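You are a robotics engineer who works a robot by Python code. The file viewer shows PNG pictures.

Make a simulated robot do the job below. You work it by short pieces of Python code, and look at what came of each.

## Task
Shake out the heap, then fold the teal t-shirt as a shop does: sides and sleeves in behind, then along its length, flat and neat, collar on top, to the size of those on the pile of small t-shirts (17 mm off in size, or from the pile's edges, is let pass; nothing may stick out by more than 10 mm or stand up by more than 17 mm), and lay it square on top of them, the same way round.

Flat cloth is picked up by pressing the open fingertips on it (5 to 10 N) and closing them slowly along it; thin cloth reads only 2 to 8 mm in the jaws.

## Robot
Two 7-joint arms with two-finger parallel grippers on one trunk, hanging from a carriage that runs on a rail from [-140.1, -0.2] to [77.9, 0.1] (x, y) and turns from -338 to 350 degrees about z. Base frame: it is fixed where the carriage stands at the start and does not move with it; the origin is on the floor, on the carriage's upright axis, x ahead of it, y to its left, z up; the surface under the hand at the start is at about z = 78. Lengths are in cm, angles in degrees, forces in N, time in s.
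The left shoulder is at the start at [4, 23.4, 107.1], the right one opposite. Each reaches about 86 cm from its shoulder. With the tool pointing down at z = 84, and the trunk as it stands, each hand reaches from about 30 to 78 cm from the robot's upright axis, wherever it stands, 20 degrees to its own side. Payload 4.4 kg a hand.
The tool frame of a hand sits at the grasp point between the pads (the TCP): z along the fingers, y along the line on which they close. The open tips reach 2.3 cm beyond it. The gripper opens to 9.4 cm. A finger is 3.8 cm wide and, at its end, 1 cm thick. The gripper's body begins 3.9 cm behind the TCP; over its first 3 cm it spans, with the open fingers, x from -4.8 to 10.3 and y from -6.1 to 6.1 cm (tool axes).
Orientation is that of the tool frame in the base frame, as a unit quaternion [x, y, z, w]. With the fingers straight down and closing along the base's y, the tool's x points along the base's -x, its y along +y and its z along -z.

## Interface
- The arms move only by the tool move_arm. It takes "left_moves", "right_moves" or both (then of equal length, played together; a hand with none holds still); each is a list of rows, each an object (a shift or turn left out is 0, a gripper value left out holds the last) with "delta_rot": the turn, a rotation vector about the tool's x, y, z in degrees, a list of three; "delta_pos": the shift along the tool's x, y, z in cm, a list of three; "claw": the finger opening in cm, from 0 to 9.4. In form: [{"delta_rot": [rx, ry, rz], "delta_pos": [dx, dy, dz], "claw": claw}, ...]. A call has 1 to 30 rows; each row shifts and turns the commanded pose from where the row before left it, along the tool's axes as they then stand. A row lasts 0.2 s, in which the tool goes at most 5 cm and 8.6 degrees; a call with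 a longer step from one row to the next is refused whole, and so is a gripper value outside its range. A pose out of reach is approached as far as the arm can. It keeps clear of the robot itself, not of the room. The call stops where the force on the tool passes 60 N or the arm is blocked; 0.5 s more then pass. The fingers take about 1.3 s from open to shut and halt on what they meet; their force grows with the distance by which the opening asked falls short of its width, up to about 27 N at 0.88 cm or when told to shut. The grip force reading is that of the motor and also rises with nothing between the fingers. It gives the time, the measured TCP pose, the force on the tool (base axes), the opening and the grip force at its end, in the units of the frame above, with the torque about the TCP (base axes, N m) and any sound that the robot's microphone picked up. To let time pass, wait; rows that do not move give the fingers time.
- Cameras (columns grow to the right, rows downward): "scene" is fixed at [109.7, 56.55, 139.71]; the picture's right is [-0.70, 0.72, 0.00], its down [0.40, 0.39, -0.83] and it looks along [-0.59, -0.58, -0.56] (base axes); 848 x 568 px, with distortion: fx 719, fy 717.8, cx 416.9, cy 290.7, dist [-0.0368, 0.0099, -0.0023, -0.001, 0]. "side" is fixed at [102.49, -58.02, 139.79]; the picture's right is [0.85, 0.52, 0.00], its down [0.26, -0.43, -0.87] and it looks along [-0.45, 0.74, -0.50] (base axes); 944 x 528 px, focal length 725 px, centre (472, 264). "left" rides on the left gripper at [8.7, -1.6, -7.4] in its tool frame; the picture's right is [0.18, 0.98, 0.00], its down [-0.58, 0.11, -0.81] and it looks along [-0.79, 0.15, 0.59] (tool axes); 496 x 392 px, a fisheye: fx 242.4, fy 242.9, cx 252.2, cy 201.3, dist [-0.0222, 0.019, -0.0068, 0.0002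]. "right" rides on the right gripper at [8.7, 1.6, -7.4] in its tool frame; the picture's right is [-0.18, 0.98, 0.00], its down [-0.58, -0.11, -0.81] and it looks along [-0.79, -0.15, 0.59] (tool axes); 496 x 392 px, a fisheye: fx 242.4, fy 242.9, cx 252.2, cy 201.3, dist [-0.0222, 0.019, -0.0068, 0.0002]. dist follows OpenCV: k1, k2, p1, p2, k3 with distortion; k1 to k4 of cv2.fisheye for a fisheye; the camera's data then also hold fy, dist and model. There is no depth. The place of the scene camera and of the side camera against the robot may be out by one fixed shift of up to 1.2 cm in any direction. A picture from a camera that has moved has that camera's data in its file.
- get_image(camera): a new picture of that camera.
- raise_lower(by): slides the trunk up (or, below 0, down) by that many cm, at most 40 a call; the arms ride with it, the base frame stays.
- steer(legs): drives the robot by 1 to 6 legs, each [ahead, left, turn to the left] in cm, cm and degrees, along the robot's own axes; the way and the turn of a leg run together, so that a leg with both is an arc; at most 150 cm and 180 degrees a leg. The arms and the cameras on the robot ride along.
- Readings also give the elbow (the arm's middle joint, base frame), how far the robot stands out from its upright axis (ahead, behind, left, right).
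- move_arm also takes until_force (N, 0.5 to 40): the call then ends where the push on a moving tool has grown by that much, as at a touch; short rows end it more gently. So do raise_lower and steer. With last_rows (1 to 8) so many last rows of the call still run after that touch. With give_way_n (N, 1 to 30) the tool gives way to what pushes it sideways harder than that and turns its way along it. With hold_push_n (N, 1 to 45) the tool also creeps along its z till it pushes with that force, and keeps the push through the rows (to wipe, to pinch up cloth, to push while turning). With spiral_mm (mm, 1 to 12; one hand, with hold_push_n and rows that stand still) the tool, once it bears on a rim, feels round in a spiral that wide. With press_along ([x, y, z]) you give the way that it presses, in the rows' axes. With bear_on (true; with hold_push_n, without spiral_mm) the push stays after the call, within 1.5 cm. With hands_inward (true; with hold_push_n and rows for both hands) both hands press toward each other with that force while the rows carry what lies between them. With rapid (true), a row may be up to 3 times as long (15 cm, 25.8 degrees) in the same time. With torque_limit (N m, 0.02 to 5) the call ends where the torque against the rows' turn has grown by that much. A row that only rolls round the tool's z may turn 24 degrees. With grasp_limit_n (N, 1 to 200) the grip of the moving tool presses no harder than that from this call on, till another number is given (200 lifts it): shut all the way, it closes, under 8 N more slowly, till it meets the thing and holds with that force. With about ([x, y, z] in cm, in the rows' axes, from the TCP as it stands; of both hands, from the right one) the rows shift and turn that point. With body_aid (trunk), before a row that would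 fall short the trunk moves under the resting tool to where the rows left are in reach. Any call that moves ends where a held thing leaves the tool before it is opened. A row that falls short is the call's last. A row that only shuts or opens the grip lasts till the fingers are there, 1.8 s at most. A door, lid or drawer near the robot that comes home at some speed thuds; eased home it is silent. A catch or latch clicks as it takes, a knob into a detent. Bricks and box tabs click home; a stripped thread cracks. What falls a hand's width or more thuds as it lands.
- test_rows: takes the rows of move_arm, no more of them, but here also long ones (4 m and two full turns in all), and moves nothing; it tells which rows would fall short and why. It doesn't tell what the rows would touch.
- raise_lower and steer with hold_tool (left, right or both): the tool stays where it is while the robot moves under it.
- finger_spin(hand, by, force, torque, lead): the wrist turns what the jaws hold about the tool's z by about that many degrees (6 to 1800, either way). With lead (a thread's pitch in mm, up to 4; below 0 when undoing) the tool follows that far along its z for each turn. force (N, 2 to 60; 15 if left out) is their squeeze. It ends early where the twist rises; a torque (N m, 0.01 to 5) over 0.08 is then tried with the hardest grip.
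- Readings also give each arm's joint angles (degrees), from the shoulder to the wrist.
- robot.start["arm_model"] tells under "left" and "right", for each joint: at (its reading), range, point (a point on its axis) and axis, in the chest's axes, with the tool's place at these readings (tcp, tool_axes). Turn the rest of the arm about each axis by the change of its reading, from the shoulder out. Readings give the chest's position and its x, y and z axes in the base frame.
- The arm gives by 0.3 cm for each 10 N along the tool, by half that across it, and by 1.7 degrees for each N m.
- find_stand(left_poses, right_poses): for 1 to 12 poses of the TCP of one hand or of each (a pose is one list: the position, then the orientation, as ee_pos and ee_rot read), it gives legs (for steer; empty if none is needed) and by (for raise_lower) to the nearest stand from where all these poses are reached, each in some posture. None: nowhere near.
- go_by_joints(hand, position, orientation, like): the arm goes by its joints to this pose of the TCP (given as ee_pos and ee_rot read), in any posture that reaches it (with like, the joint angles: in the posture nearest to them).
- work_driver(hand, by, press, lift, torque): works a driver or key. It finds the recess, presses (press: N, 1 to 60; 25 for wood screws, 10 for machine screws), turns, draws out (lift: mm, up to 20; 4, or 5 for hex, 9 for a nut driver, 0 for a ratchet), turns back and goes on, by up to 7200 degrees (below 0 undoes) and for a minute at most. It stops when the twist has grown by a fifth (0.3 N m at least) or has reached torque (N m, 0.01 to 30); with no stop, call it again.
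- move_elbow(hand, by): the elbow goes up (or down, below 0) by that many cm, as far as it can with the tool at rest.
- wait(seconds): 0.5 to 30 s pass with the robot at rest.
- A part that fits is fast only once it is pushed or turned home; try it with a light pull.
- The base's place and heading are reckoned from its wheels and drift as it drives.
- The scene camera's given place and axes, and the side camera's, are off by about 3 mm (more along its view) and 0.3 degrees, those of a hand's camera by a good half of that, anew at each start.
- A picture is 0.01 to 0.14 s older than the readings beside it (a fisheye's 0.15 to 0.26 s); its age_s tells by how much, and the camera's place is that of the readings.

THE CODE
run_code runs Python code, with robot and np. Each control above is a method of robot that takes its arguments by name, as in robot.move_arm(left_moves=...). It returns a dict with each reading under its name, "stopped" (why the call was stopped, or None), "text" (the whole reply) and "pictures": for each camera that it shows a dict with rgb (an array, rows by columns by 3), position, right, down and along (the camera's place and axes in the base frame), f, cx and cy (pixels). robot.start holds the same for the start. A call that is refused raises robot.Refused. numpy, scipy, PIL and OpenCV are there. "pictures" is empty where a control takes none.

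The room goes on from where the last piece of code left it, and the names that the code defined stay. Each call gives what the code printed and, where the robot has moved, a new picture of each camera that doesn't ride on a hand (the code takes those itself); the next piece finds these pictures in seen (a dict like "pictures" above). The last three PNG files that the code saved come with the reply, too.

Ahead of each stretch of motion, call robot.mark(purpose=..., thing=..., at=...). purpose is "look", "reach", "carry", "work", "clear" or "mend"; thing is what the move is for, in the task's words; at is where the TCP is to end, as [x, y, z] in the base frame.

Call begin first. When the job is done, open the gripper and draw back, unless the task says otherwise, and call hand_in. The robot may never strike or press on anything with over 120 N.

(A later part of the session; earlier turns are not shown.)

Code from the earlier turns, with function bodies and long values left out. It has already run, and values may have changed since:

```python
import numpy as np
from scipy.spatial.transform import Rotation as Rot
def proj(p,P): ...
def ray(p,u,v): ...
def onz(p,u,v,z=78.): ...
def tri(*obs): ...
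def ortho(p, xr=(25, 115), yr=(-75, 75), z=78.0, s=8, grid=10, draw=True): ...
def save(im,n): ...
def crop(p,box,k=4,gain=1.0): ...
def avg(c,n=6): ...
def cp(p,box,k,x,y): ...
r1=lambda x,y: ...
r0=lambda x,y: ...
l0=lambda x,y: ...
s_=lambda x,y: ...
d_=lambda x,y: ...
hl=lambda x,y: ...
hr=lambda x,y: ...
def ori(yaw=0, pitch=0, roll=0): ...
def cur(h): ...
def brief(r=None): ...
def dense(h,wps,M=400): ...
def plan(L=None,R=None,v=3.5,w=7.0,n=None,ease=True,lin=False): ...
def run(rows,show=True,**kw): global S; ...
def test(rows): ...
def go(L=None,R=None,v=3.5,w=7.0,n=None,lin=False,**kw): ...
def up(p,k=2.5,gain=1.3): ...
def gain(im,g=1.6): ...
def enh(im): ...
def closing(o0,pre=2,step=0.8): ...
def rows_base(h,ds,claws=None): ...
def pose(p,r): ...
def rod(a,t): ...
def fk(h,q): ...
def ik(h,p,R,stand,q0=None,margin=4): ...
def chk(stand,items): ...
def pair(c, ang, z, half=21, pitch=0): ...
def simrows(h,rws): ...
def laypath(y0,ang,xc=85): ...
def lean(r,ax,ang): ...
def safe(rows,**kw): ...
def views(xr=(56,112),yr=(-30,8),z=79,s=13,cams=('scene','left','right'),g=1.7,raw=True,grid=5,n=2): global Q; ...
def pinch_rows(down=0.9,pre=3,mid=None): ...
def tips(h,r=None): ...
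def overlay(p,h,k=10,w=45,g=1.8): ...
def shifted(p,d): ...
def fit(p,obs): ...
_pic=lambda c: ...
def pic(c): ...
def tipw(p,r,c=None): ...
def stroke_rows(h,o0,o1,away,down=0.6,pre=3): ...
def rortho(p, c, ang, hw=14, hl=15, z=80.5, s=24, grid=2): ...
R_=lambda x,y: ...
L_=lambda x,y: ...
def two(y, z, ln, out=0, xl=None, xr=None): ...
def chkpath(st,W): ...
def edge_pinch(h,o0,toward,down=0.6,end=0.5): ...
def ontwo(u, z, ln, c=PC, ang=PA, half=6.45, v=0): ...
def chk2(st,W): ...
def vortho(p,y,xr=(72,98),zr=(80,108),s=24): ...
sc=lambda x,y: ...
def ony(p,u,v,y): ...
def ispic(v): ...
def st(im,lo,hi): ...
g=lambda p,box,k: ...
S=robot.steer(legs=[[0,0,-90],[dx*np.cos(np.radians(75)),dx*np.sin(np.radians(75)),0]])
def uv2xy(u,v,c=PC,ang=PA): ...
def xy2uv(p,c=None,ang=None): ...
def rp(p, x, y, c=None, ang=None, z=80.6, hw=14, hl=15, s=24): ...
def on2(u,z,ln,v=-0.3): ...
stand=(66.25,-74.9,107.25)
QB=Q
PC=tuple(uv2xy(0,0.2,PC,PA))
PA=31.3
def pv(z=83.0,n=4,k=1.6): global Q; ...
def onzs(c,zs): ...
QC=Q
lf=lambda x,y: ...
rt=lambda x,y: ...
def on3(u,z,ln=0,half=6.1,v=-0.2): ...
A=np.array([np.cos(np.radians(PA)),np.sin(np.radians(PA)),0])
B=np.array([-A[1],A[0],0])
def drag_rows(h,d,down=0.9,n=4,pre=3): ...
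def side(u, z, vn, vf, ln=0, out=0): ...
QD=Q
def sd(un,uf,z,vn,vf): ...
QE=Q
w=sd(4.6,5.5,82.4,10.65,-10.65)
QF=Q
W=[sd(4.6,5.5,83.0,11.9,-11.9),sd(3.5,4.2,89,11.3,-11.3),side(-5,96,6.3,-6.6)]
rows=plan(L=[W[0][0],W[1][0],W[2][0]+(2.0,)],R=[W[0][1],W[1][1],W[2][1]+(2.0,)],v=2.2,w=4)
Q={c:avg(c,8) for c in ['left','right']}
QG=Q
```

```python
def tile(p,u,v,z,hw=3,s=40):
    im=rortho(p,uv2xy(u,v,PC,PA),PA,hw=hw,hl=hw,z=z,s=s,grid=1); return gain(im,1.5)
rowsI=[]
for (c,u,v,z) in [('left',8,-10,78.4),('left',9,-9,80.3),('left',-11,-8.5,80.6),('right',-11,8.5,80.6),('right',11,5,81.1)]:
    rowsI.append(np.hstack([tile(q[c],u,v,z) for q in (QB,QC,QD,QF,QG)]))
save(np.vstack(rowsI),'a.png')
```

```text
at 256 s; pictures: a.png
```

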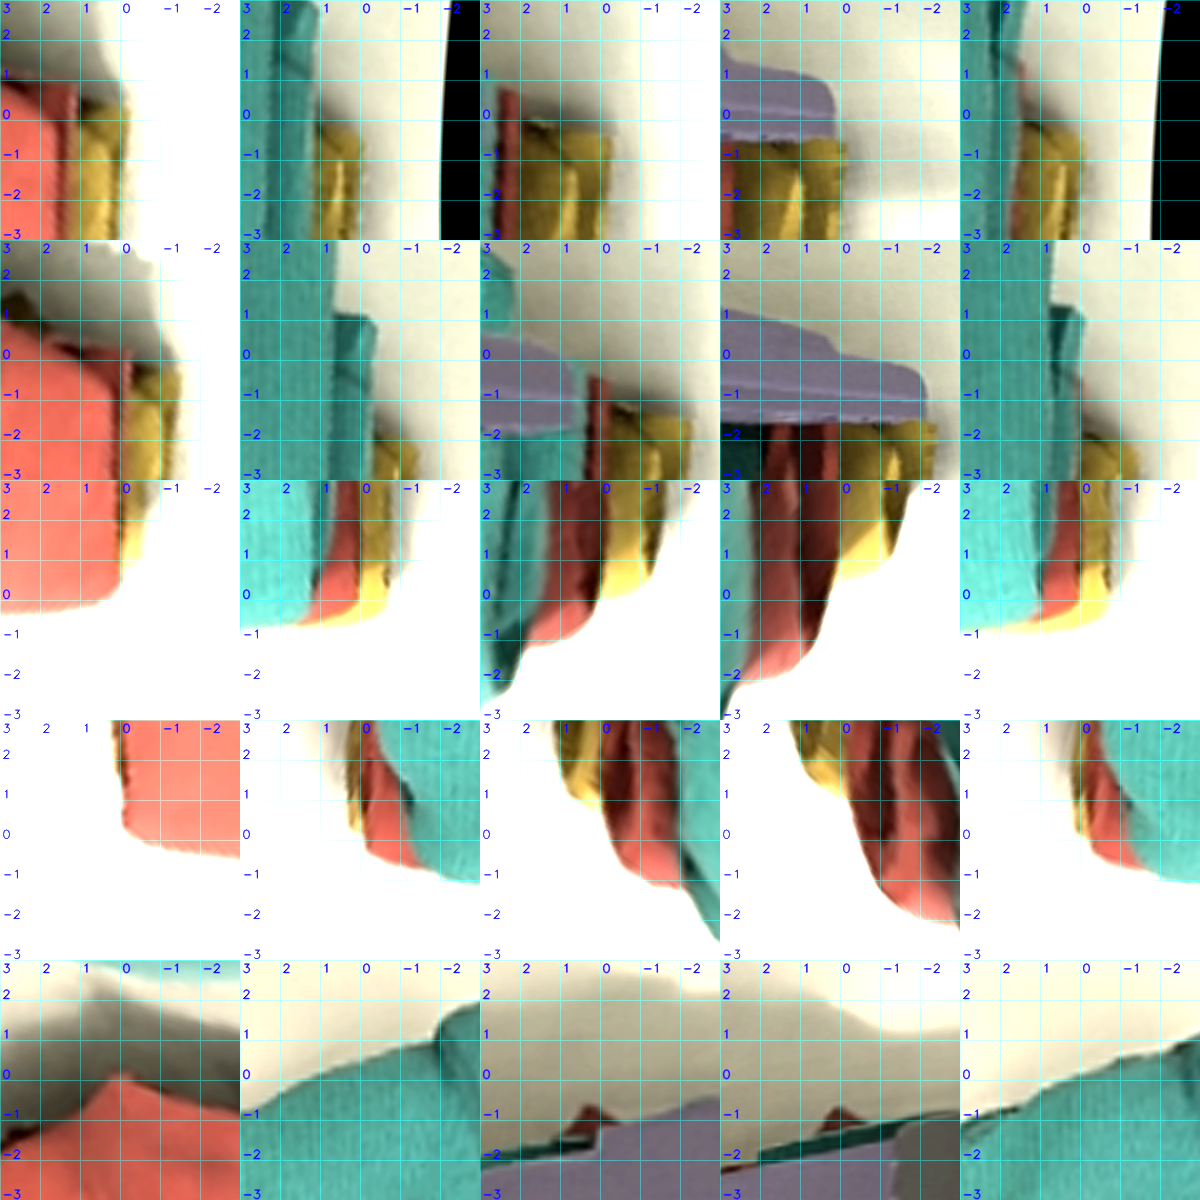

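```python
PC=tuple(uv2xy(-0.6,0,PC,PA))   # pile: u -11.0 .. +11.0, v +-9
def one(h,u,v,z,yaw=0,ln=0,pit=0):
    # yaw: extra turn about world z from the side-by-side pose; ln: fingers toward the collar; pit: fingers toward +v
    Rz=Rot.from_euler('z',PA-90,degrees=True)
    r=Rot.from_euler('z',yaw,degrees=True)*ori(180 if h=='left' else 0)
    r=Rot.from_euler('y',pit,degrees=True)*Rot.from_euler('x',ln,degrees=True)*r
    return tipw(list(uv2xy(u,v,PC,PA))+[z],Rz*r)
for args in [(15,9,84,-55,-15,0),(15,8,84,-60,-20,0),(14.5,7,84,-70,-20,0),(14.5,7,84,-90,-15,0),(14.5,9,84,-55,-25,-10)]:
    w=one('right',*args)
    print(args,np.round([w[1].apply([0,0,1])@A,w[1].apply([0,0,1])@B],2),'cam',xy2uv(w[0]+w[1].apply([8.7,1.6,-7.4])))
    m=one('right',6,10,93,args[3]/2,args[4]/2,0)
    print('   ',robot.test_rows(**plan(R=[m,w],v=3,w=6))['text'][:300])
print([l for l in S['text'].split('\n') if 'allow' in l or 'angles' in l])
```

```text
(15, 9, 84, -55, -15, 0) [-0.26  0.  ] cam [25.28 12.68 91.29]
    right hand would fall short: row 10, 11 (row 10: joint 2 at its end (1 is at the shoulder); short by 1.8 cm and 3.0 degrees; no clear posture reaches the last pose from here; it does with the tool turned by [6.0, -14.0, 1.0] degrees about the base axes; with body_aid the robot looks for a place from
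(15, 8, 84, -60, -20, 0) [-0.34 -0.  ] cam [26.15 10.96 90.26]
    right hand would fall short: row 10, 11, 12, 13 (row 10: the arm would meet the other arm; short by 2.1 cm and 5.0 degrees; no clear posture reaches the last pose from here; it does with the tool turned by [9.0, -29.0, 3.0] degrees about the base axes; with body_aid the robot looks for a place from 
(14.5, 7, 84, -70, -20, 0) [-0.34 -0.  ] cam [26.01  8.47 90.13]
    right hand would fall short: row 11, 12, 13, 14 (row 11: the arm would meet the other arm; short by 1.8 cm and 5.0 degrees; no clear posture reaches the last pose from here; it does with the tool turned by [23.0, -19.0, -4.0] degrees about the base axes; with body_aid the robot looks for a place fro
(14.5, 7, 84, -90, -15, 0) [-0.26 -0.  ] cam [25.41  5.4  91.12]
    right hand would fall short: row 15, 16, 17 (row 15: joint 2 at its end (1 is at the shoulder); short by 1.2 cm and 4.0 degrees; no clear posture reaches the last pose from here; it does with the tool turned by [8.0, -13.0, 0.0] degrees about the base axes; with body_aid the robot looks for a place 
(14.5, 9, 84, -55, -25, -10) [-0.42 -0.16] cam [25.89 13.56 88.67]
    right hand would fall short: row 9, 10, 11, 12, 13 (row 9: the arm would meet the other arm; short by 1.2 cm and 3.0 degrees; no clear posture reaches the last pose from here; it does with the tool turned by [5.0, -13.0, 4.0] degrees about the base axes; with body_aid the robot looks for a place fro
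['left_joint angles: [102.1, 17.7, -100.2, 66.2, 103.1, -89.2, -116.6]', 'right_joint angles: [105.6, 5.4, -99.7, 82.3, 106.6, -84.3, 58.7]', "left joints allow a turn about the tool's z of: [50.0, -150.0]", "right joints allow a turn about the tool's z of: [140.0, -230.0]"]
at 256 s; pictures: scene, side
```

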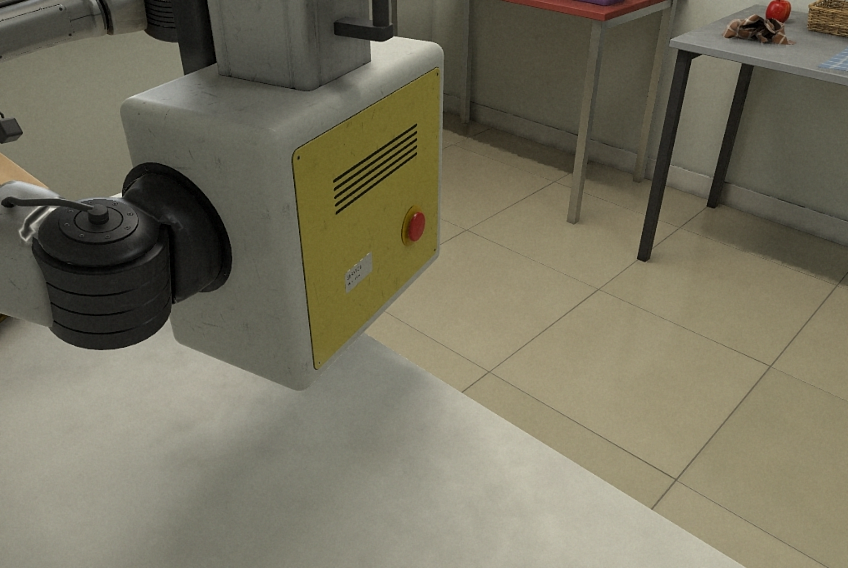

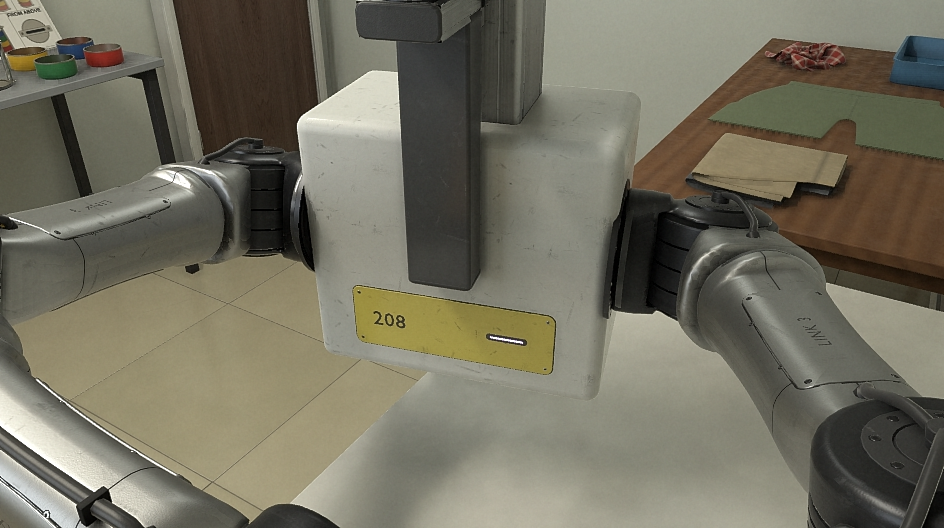

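```python
def fakecam(w,h='right'):
    p=dict(Q[h]);r=w[1];s=1 if h=='right' else -1
    p['position']=w[0]+r.apply([8.7,1.6*s,-7.4]);p['right']=r.apply([-.18*s,.98,0]);p['down']=r.apply([-.58,-.11*s,-.81]);p['along']=r.apply([-.79,-.15*s,.59]);return p
T=np.array([list(uv2xy(u,v,PC,PA))+[z] for u,v,z in [(8.8,9.3,84.8),(10.6,3.3,85.6),(9.5,8,82),(10.8,0,83),(10.8,2,85)]])
res=[]
for u in (14,15.5,17):
  for v in (2,5,8,11,14):
    for z in (80.5,83,86):
      for yaw in (-20,-40,-60,-80,-100,-120):
        w=one('right',u,v,z,yaw)
        if u-abs(1.9*np.sin(np.radians(yaw)))-abs(2*np.cos(np.radians(yaw)))<12.3+(0.8 if v<9 else -1): continue
        c=fakecam(w);uv=proj(c,T)
        ok=all((np.hypot(a-252,b-201)<245 and 12<a<484 and b>8) and not(b>238-(a-100)*.075-8 and 92<a<415) and not(b>115 and 165<a<320) for a,b in uv)
        if not ok: continue
        q,e,_=ik('right',w[0],w[1],stand,margin=4)
        if e>.1: continue
        d=c['position']-T.mean(0);cu=xy2uv(c['position'])
        res.append((round(np.degrees(np.arctan2(d[2],np.hypot(*d[:2])))),round(np.degrees(np.arctan2(d@B,d@A))),u,v,z,yaw,cu.tolist()))
for r in sorted(res)[:25]: print(r)
```

```text
at 256 s; pictures: none, as the robot has not moved
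```

```python
w=cur('right');c=fakecam(w);print([ (k,np.round(c[k],2),Q['right'][k]) for k in('position','right','down','along')])
for args in [(15.5,8,80.5,-80),(15.5,8,86,-80),(17,2,80.5,-20),(17,2,83,-40),(15.5,14,83,-120),(14,8,88,-80)]:
    w=one('right',*args);c=fakecam(w);print(args,proj(c,T).round().tolist(),round(ik('right',w[0],w[1],stand,margin=4)[1],1))
```

```text
[('position', array([ 83.09, -39.81, 105.7 ]), array([ 83.21, -39.8 , 105.79])), ('right', array([0.93, 0.35, 0.  ]), array([ 9.358e-01,  3.526e-01, -3.000e-04])), ('down', array([ 0.21, -0.55,  0.81]), array([ 0.209 , -0.5539,  0.8059])), ('along', array([ 0.28, -0.75, -0.59]), array([ 0.2841, -0.7542, -0.592 ]))]
(15.5, 8, 80.5, -80) [[234.0, 273.0], [330.0, 273.0], [253.0, 232.0], [369.0, 232.0], [349.0, 261.0]] 1.4
(15.5, 8, 86, -80) [[236.0, 206.0], [318.0, 200.0], [253.0, 173.0], [351.0, 172.0], [334.0, 192.0]] 1.3
(17, 2, 80.5, -20) [[38.0, 194.0], [136.0, 254.0], [81.0, 162.0], [186.0, 236.0], [158.0, 252.0]] 6.4
(17, 2, 83, -40) [[87.0, 199.0], [172.0, 232.0], [119.0, 169.0], [220.0, 214.0], [192.0, 229.0]] 6.3
(15.5, 14, 83, -120) [[381.0, 201.0], [470.0, 154.0], [382.0, 154.0], [485.0, 100.0], [481.0, 134.0]] 8.5
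(14, 8, 88, -80) [[236.0, 174.0], [317.0, 165.0], [253.0, 144.0], [350.0, 142.0], [333.0, 158.0]] 0.1
at 256 s; pictures: none, as the robot has not moved
```

```python
W=[side(-5.3,88.5,5.9,-6.3),side(-5.6,84.3,5.9,-6.3)]
robot.mark(purpose='reach',thing='teal t-shirt',at=list(np.round((W[-1][0][0]+W[-1][1][0])/2,1)))
safe(plan(L=[w[0] for w in W],R=[w[1] for w in W],v=2.0,w=4))
QH={c:avg(c,4) for c in ['left','right']}
robot.mark(purpose='work',thing='teal t-shirt',at=list(np.round((W[-1][0][0]+W[-1][1][0])/2-2.1*A-[0,0,0.9],1)))
run({'left_moves':drag_rows('left',-2.2*A,n=7),'right_moves':drag_rows('right',-2.0*A,n=7)},hold_push_n=3)
for h in('left','right'): print(h,xy2uv(cur(h)[0]-[0,0,2.3]))
QI={c:avg(c,4) for c in ['left','right']}
save(np.vstack([np.hstack([up(q['left'],1.6,1.5)[40:440],up(q['right'],1.6,1.5)[40:440]]) for q in (QH,QI)]),'a.png')
save(np.vstack([np.hstack([rortho(q[c],PC,PA,z=84.2,s=20) for c in ('left','right')]) for q in (QH,QI)]),'b.png')
```

```text
t 258.4 stopped: None
  left [91.72, -59.42, 86.55] ypr [ 1.217e+02 -1.000e-01  1.000e-01] F [-0.1, 0.8, 1.4] open 2.01 g 0.1 elb [107.0, -31.1, 108.5]
  right [85.33, -49.02, 86.55] ypr [-58.9  -0.    0. ] F [0.7, -0.6, 0.7] open 1.95 g 0.0 elb [53.7, -46.2, 110.5]
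t 261.3 stopped: None
  left [89.91, -60.53, 85.72] ypr [ 1.217e+02 -1.000e-01  1.000e-01] F [0.9, 1.5, 3.1] open 2.01 g 0.0 elb [105.0, -32.1, 107.6]
  right [83.7, -50.02, 85.64] ypr [-58.8   0.1   0.1] F [1.3, -0.6, 2.2] open 1.95 g 0.0 elb [52.1, -46.6, 109.9]
left [-7.72 -6.3  83.42]
right [-7.56  5.91 83.34]
at 262 s; pictures: scene, side, a.png, b.png
```

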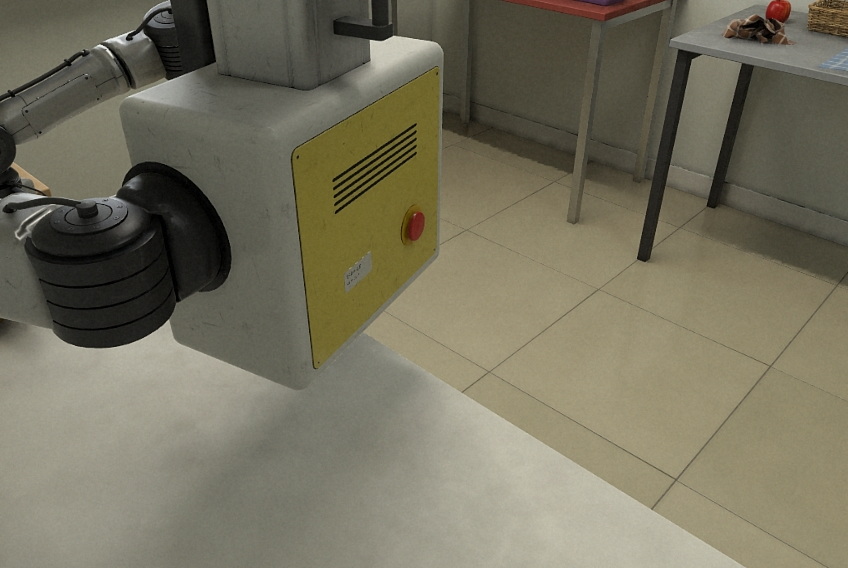

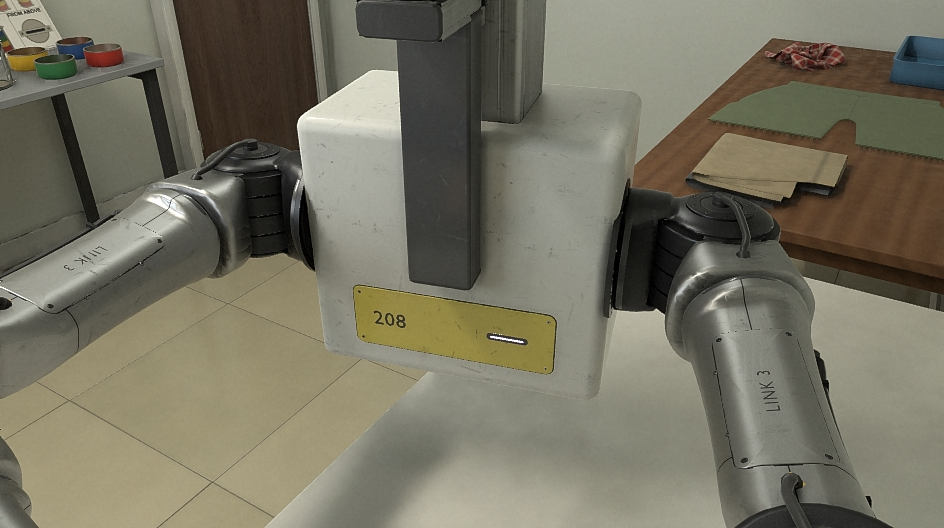

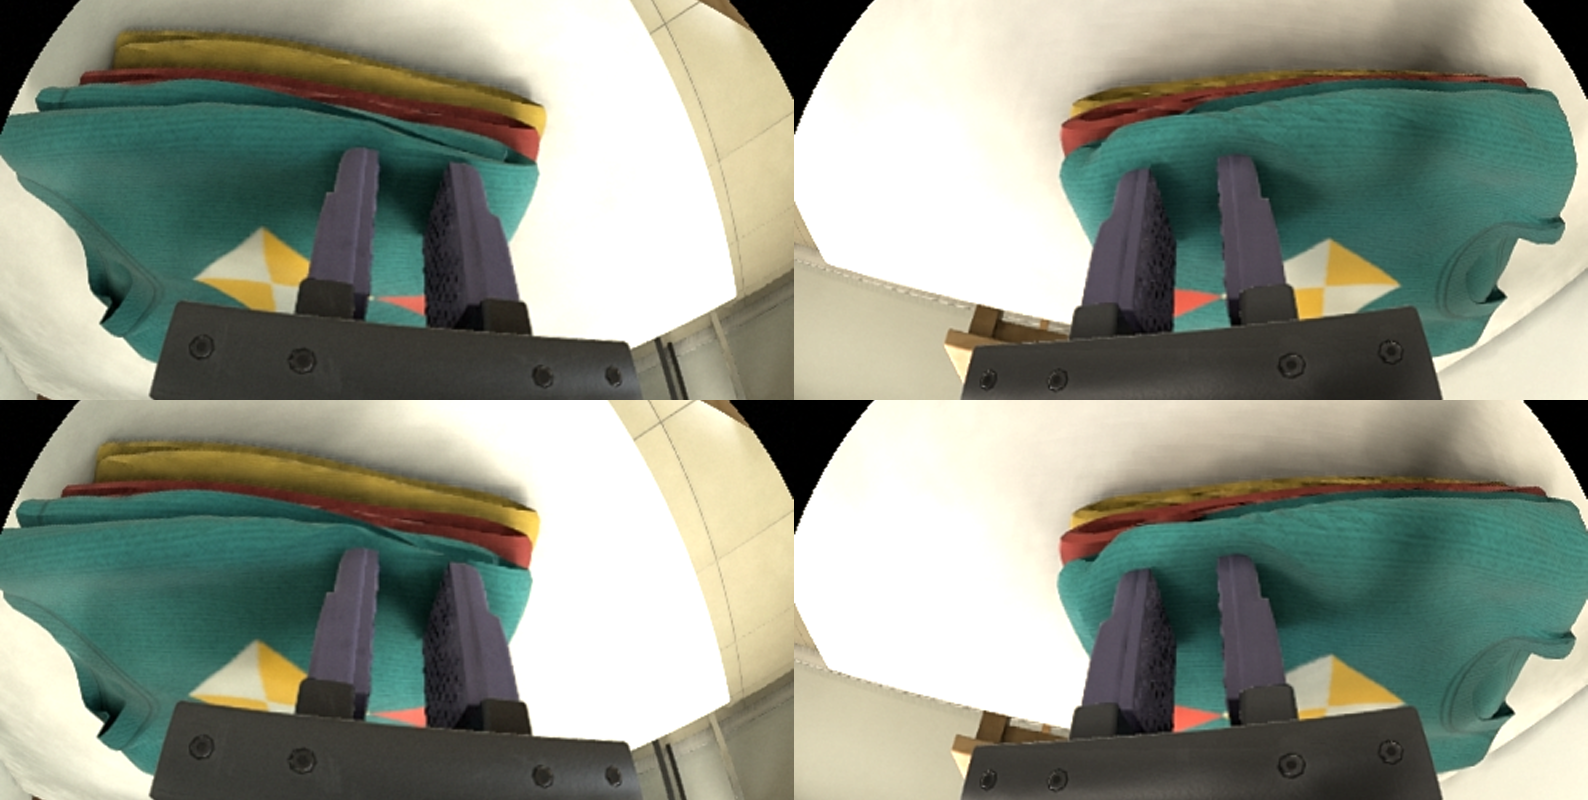

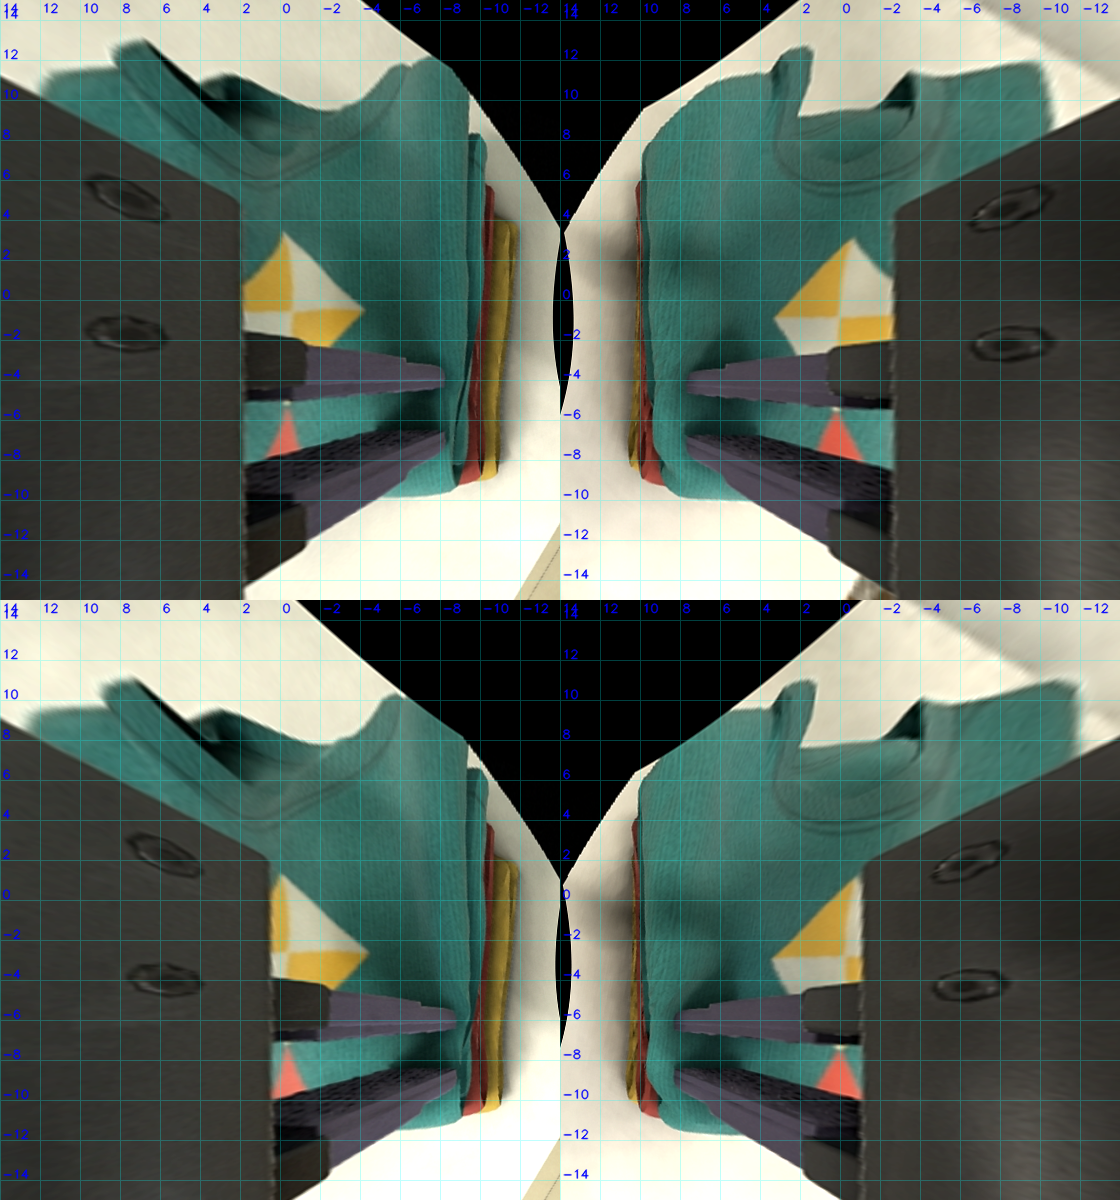

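```python
robot.mark(purpose='mend',thing='pile of small t-shirts',at=list(np.round((cur('left')[0]+cur('right')[0])/2+2.6*A,1)))
def slide_rows(h,d,n=8):
    p,r=cur(h);dd=r.inv().apply(d);dd[2]=0
    return [{}]+[{'delta_pos':(dd/n).round(3).tolist()} for i in range(n)]+[{},{}]
run({'left_moves':slide_rows('left',2.75*A),'right_moves':slide_rows('right',2.6*A)},hold_push_n=3)
for h in('left','right'): print(h,xy2uv(cur(h)[0]-[0,0,2.3]))
QJ={c:avg(c,4) for c in ['left','right']}
save(np.vstack([np.hstack([rortho(q[c],PC,PA,z=84.2,s=20) for c in ('left','right')]) for q in (QH,QJ)]),'b.png')
rowsI=[]
for (c,u,v,z) in [('left',8,-10,78.4),('left',9,-9,80.3),('left',-11,-8.5,80.6),('right',-11,8.5,80.6),('right',9,8.5,80.3)]:
    rowsI.append(np.hstack([tile(q[c],u,v,z) for q in (QG,QH,QI,QJ)]))
save(np.vstack(rowsI),'a.png')
```

```text
t 264.1 stopped: None
  left [92.13, -59.22, 85.67] ypr [121.6   0.    0.2] F [-2.3, -0.4, 2.4] open 2.01 g 0.0 elb [107.5, -30.8, 107.7]
  right [85.69, -48.85, 85.58] ypr [-58.9   0.   -0.3] F [-1.8, -1.7, 2.9] open 1.95 g 0.1 elb [54.1, -46.1, 109.7]
left [-5.14 -6.33 83.37]
right [-5.25  5.88 83.28]
at 264 s; pictures: scene, side, b.png, a.png
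```

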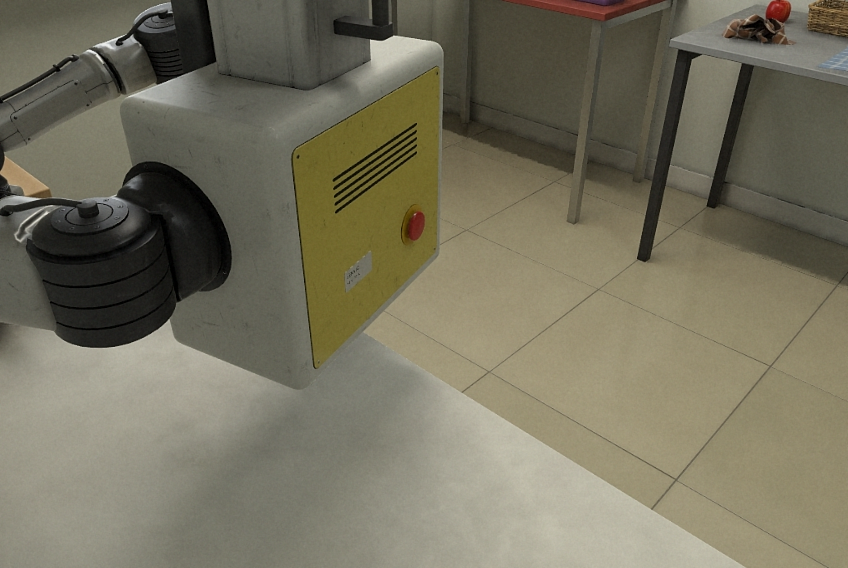

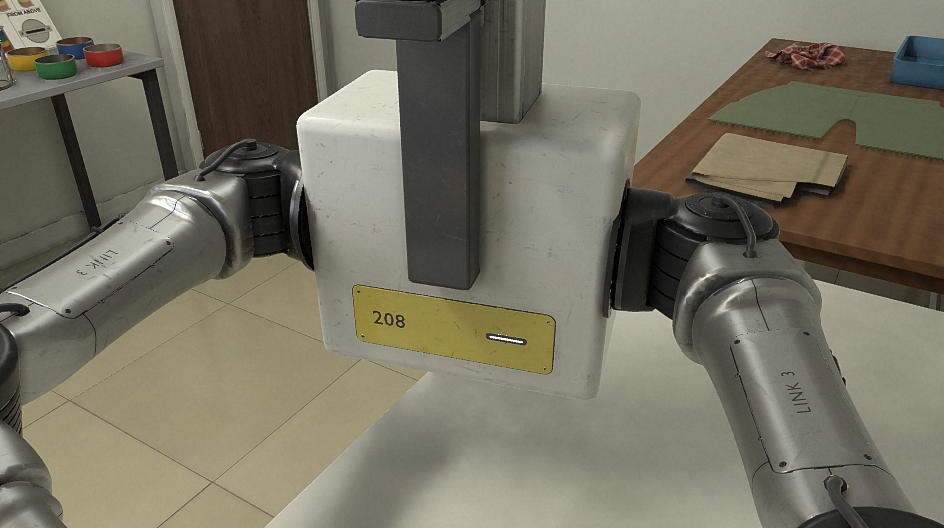

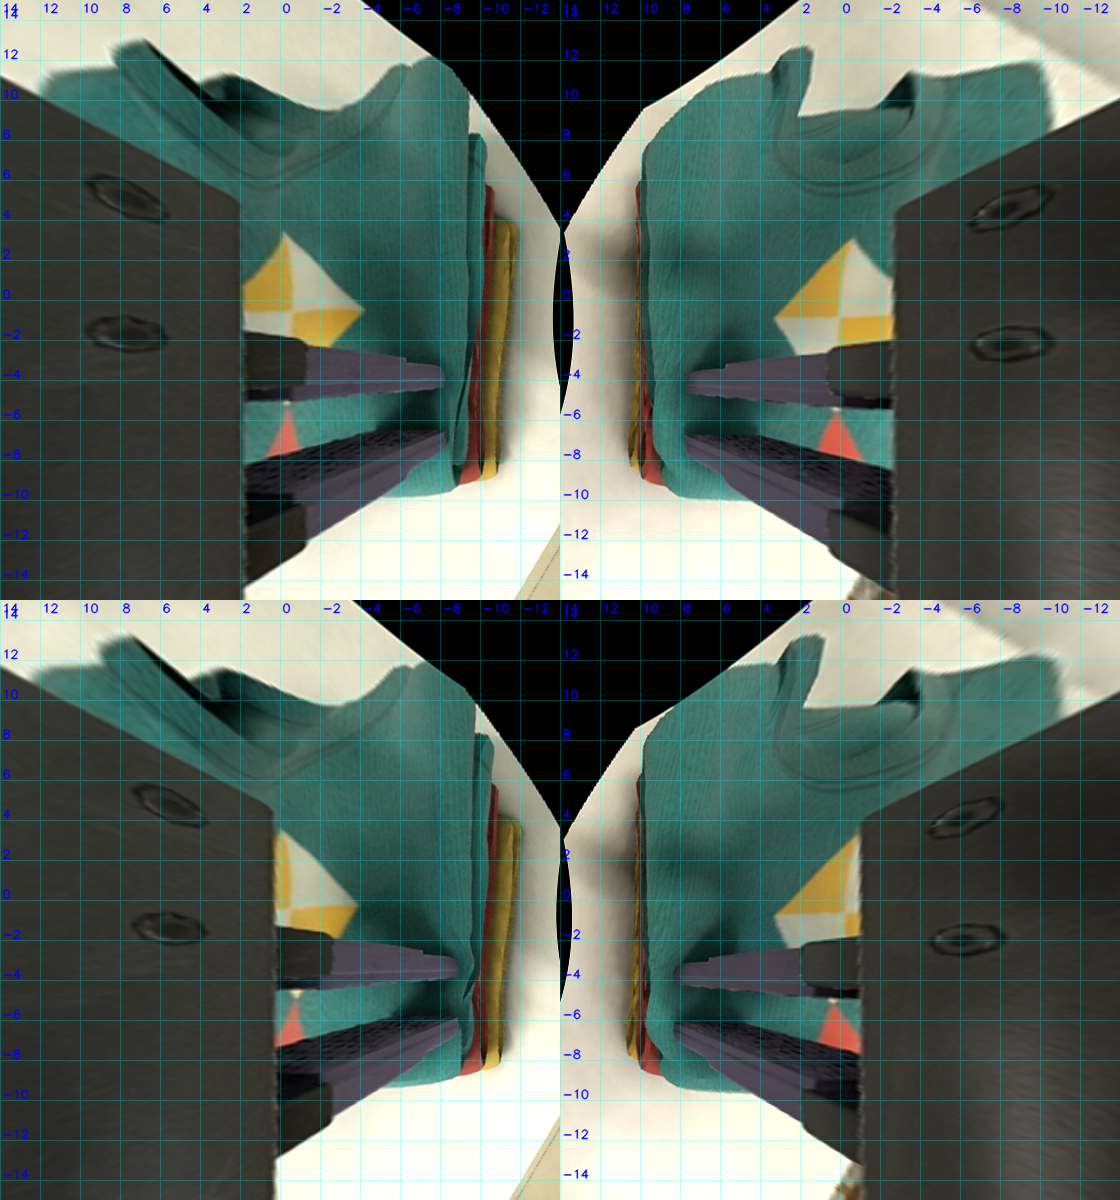

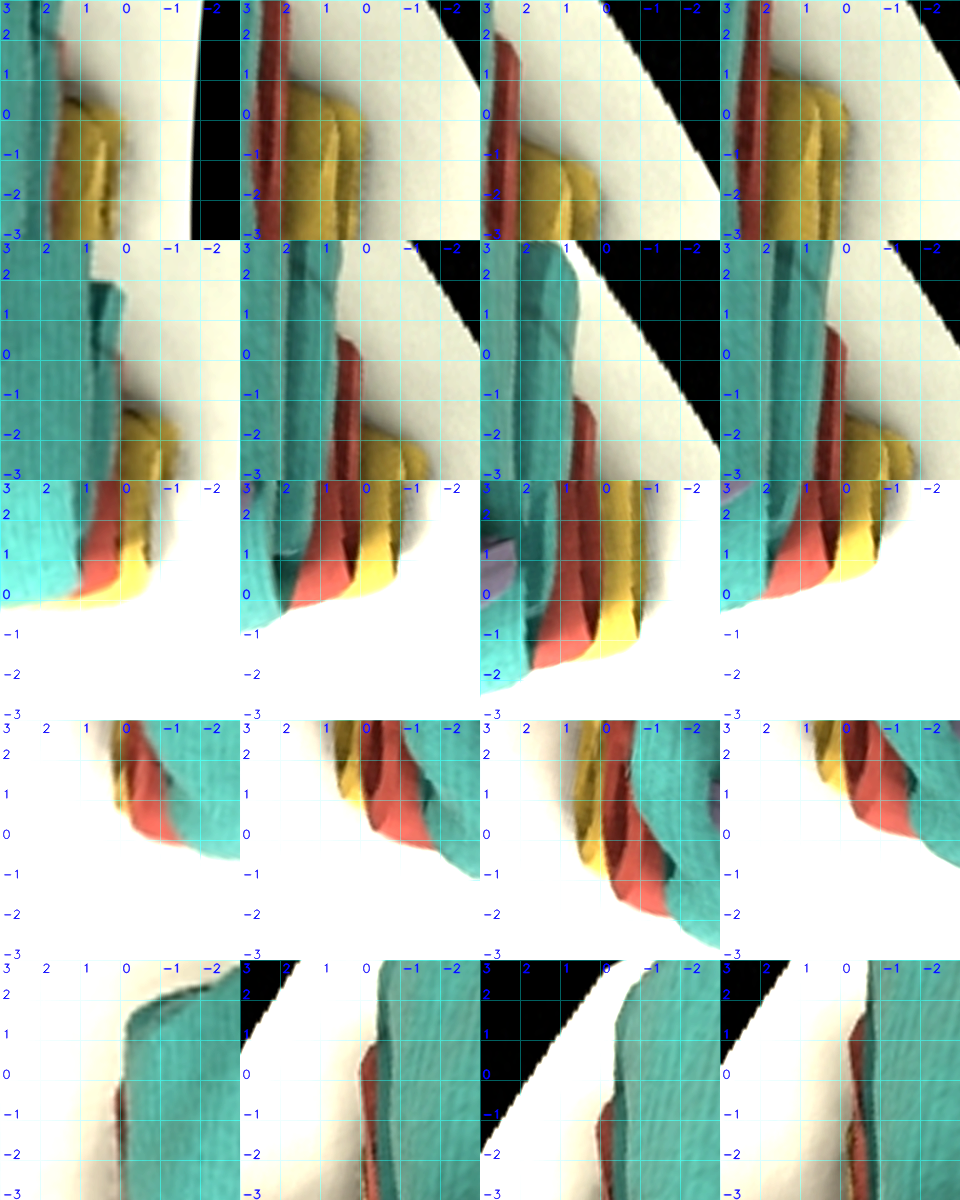

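```python
PC=tuple(uv2xy(0.3,0,PC,PA))
def both(u,z,ln,uf=None): return side(u if uf is None else uf,z,5.85,-6.35,ln)[0],side(u,z,5.85,-6.35,ln)[1]
W=[both(-5.7,85.6,1),both(-8.6,86.0,8),both(-8.85,83.9,9)]
rows=plan(L=[W[0][0],W[1][0]+(4.4,),W[2][0]],R=[W[0][1],W[1][1]+(4.4,),W[2][1]],v=1.0,w=3)
robot.mark(purpose='reach',thing='teal t-shirt',at=list(np.round((W[-1][0][0]+W[-1][1][0])/2,1)))
print(len(rows['left_moves']))
safe(rows)
pv(z=83.6); QK=Q
```

```text
10
t 266.6 stopped: None
  left [88.98, -61.09, 86.12] ypr [121.2   0.2  -9.1] F [-0.4, 0.5, 2.5] open 4.41 g 0.1 elb [101.0, -33.5, 107.6]
  right [82.69, -50.66, 86.08] ypr [-58.4  -0.1   8.9] F [-1.0, -1.1, 0.9] open 4.35 g 0.1 elb [48.8, -47.2, 108.1]
at 267 s; pictures: scene, side, b.png, a.png
```

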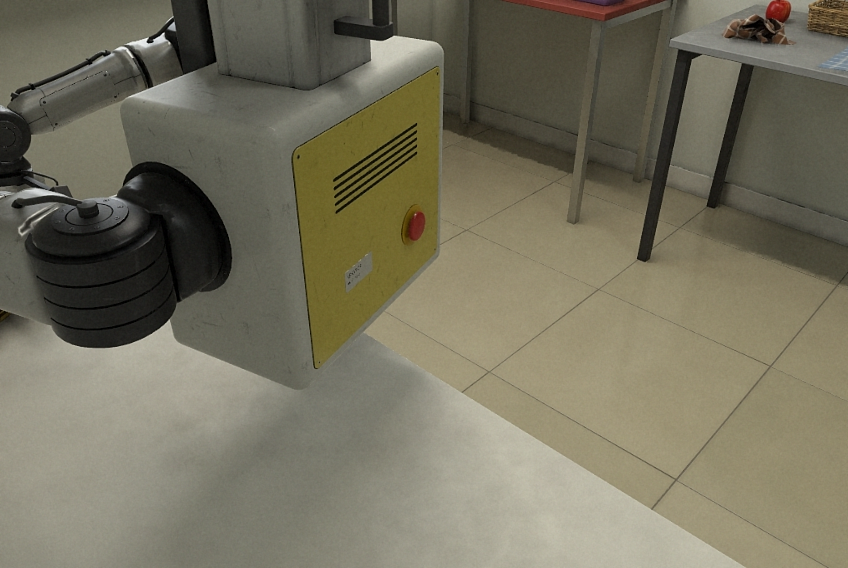

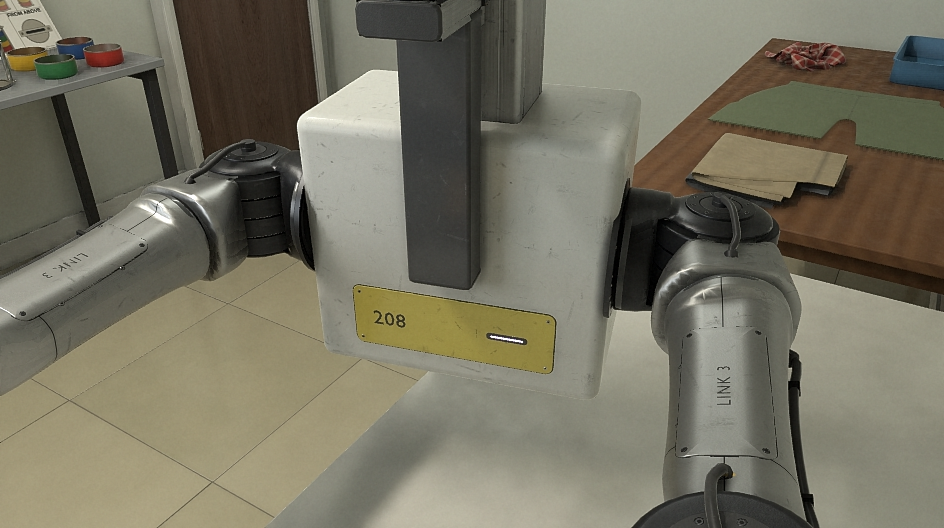

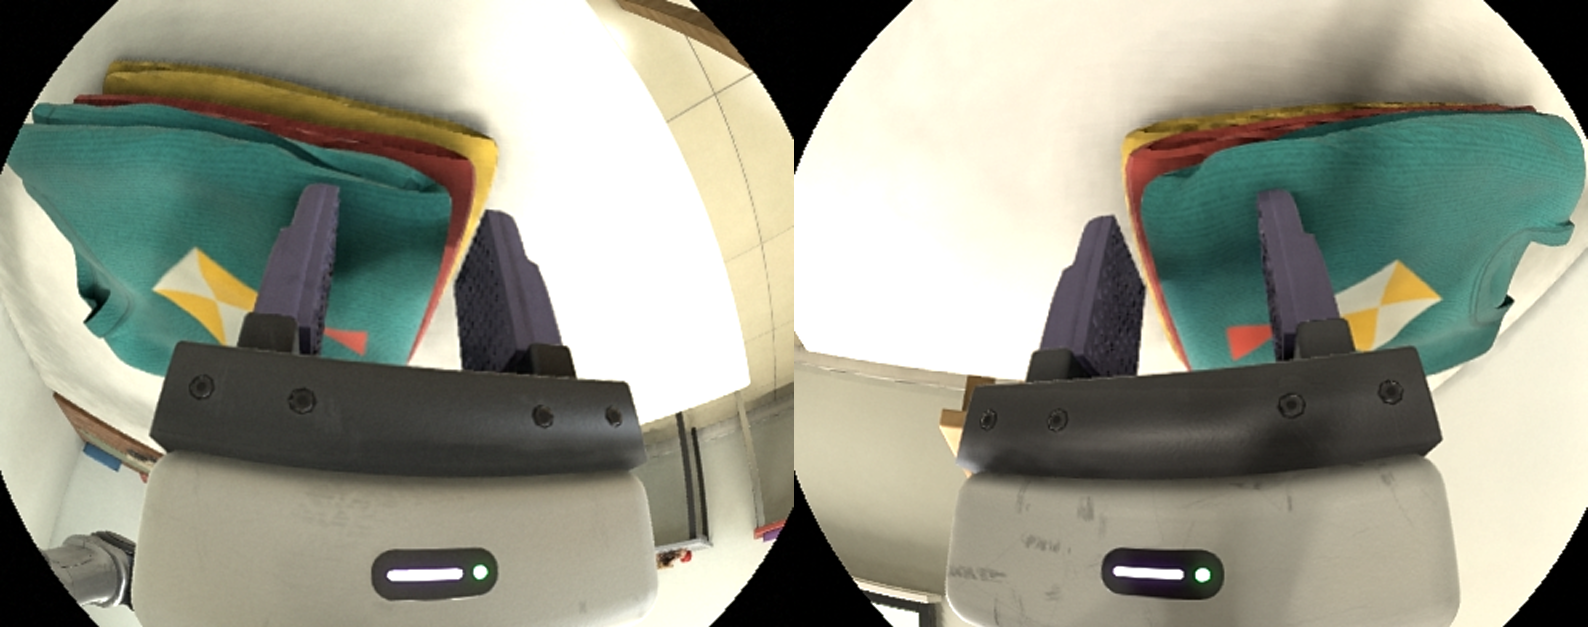

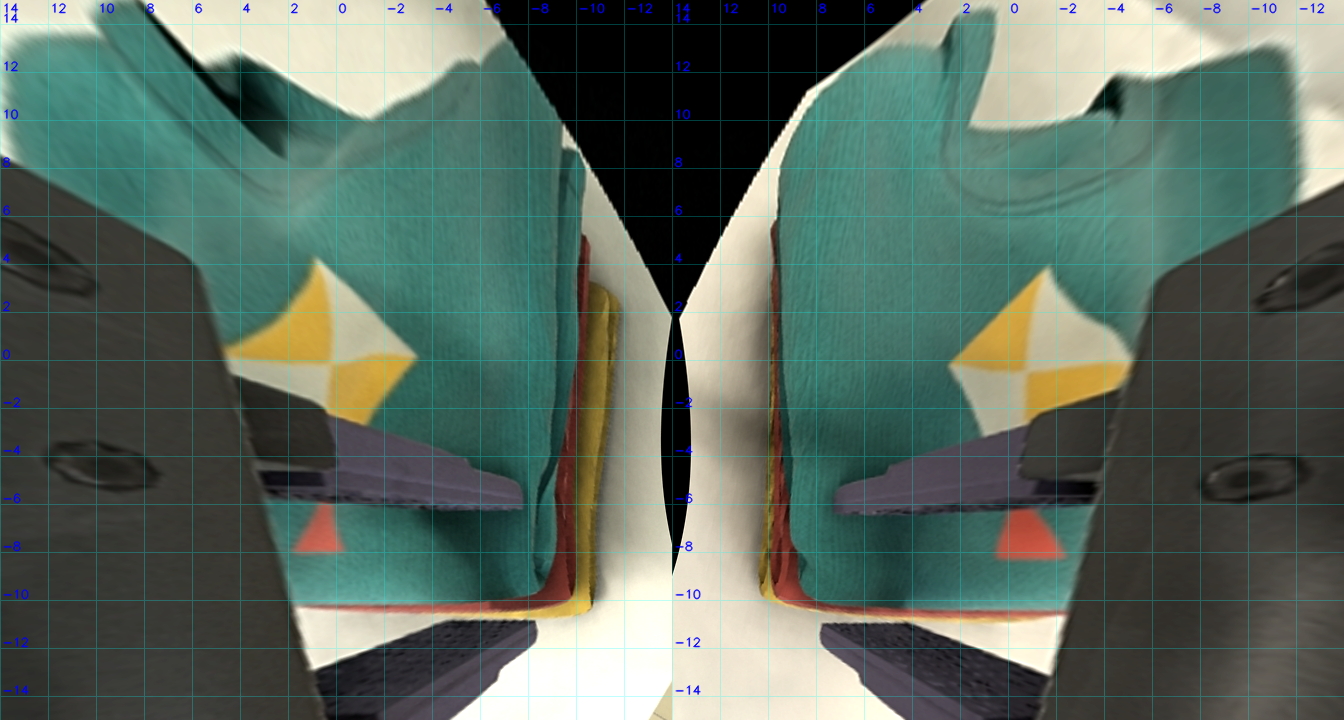

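```python
robot.mark(purpose='work',thing='teal t-shirt',at=list(np.round((cur('left')[0]+cur('right')[0])/2+1.75*A-[0,0,0.9],1)))
rows={'left_moves':edge_pinch('left',4.4,A,0.9,end=0.9),'right_moves':edge_pinch('right',4.4,A,0.9,end=0.9)}
run(rows,hold_push_n=5)
for h in('left','right'):
    p,r=cur(h);print(h,xy2uv(p+r.apply([0,0,2.3])))
pv(z=83.6); QL=Q
```

```text
t 269.3 stopped: None
  left [90.45, -60.19, 85.72] ypr [121.1   0.3  -9. ] F [-2.3, 0.9, 4.7] open 0.72 g 27.3 elb [103.0, -32.9, 107.5]
  right [84.37, -49.72, 85.42] ypr [-58.4  -0.2   9.2] F [-1.0, -0.2, 5.6] open 0.81 g 26.9 elb [50.3, -47.0, 107.4]
left [-7.02 -6.27 83.45]
right [-6.76  5.83 83.15]
at 269 s; pictures: scene, side, b.png, a.png
```

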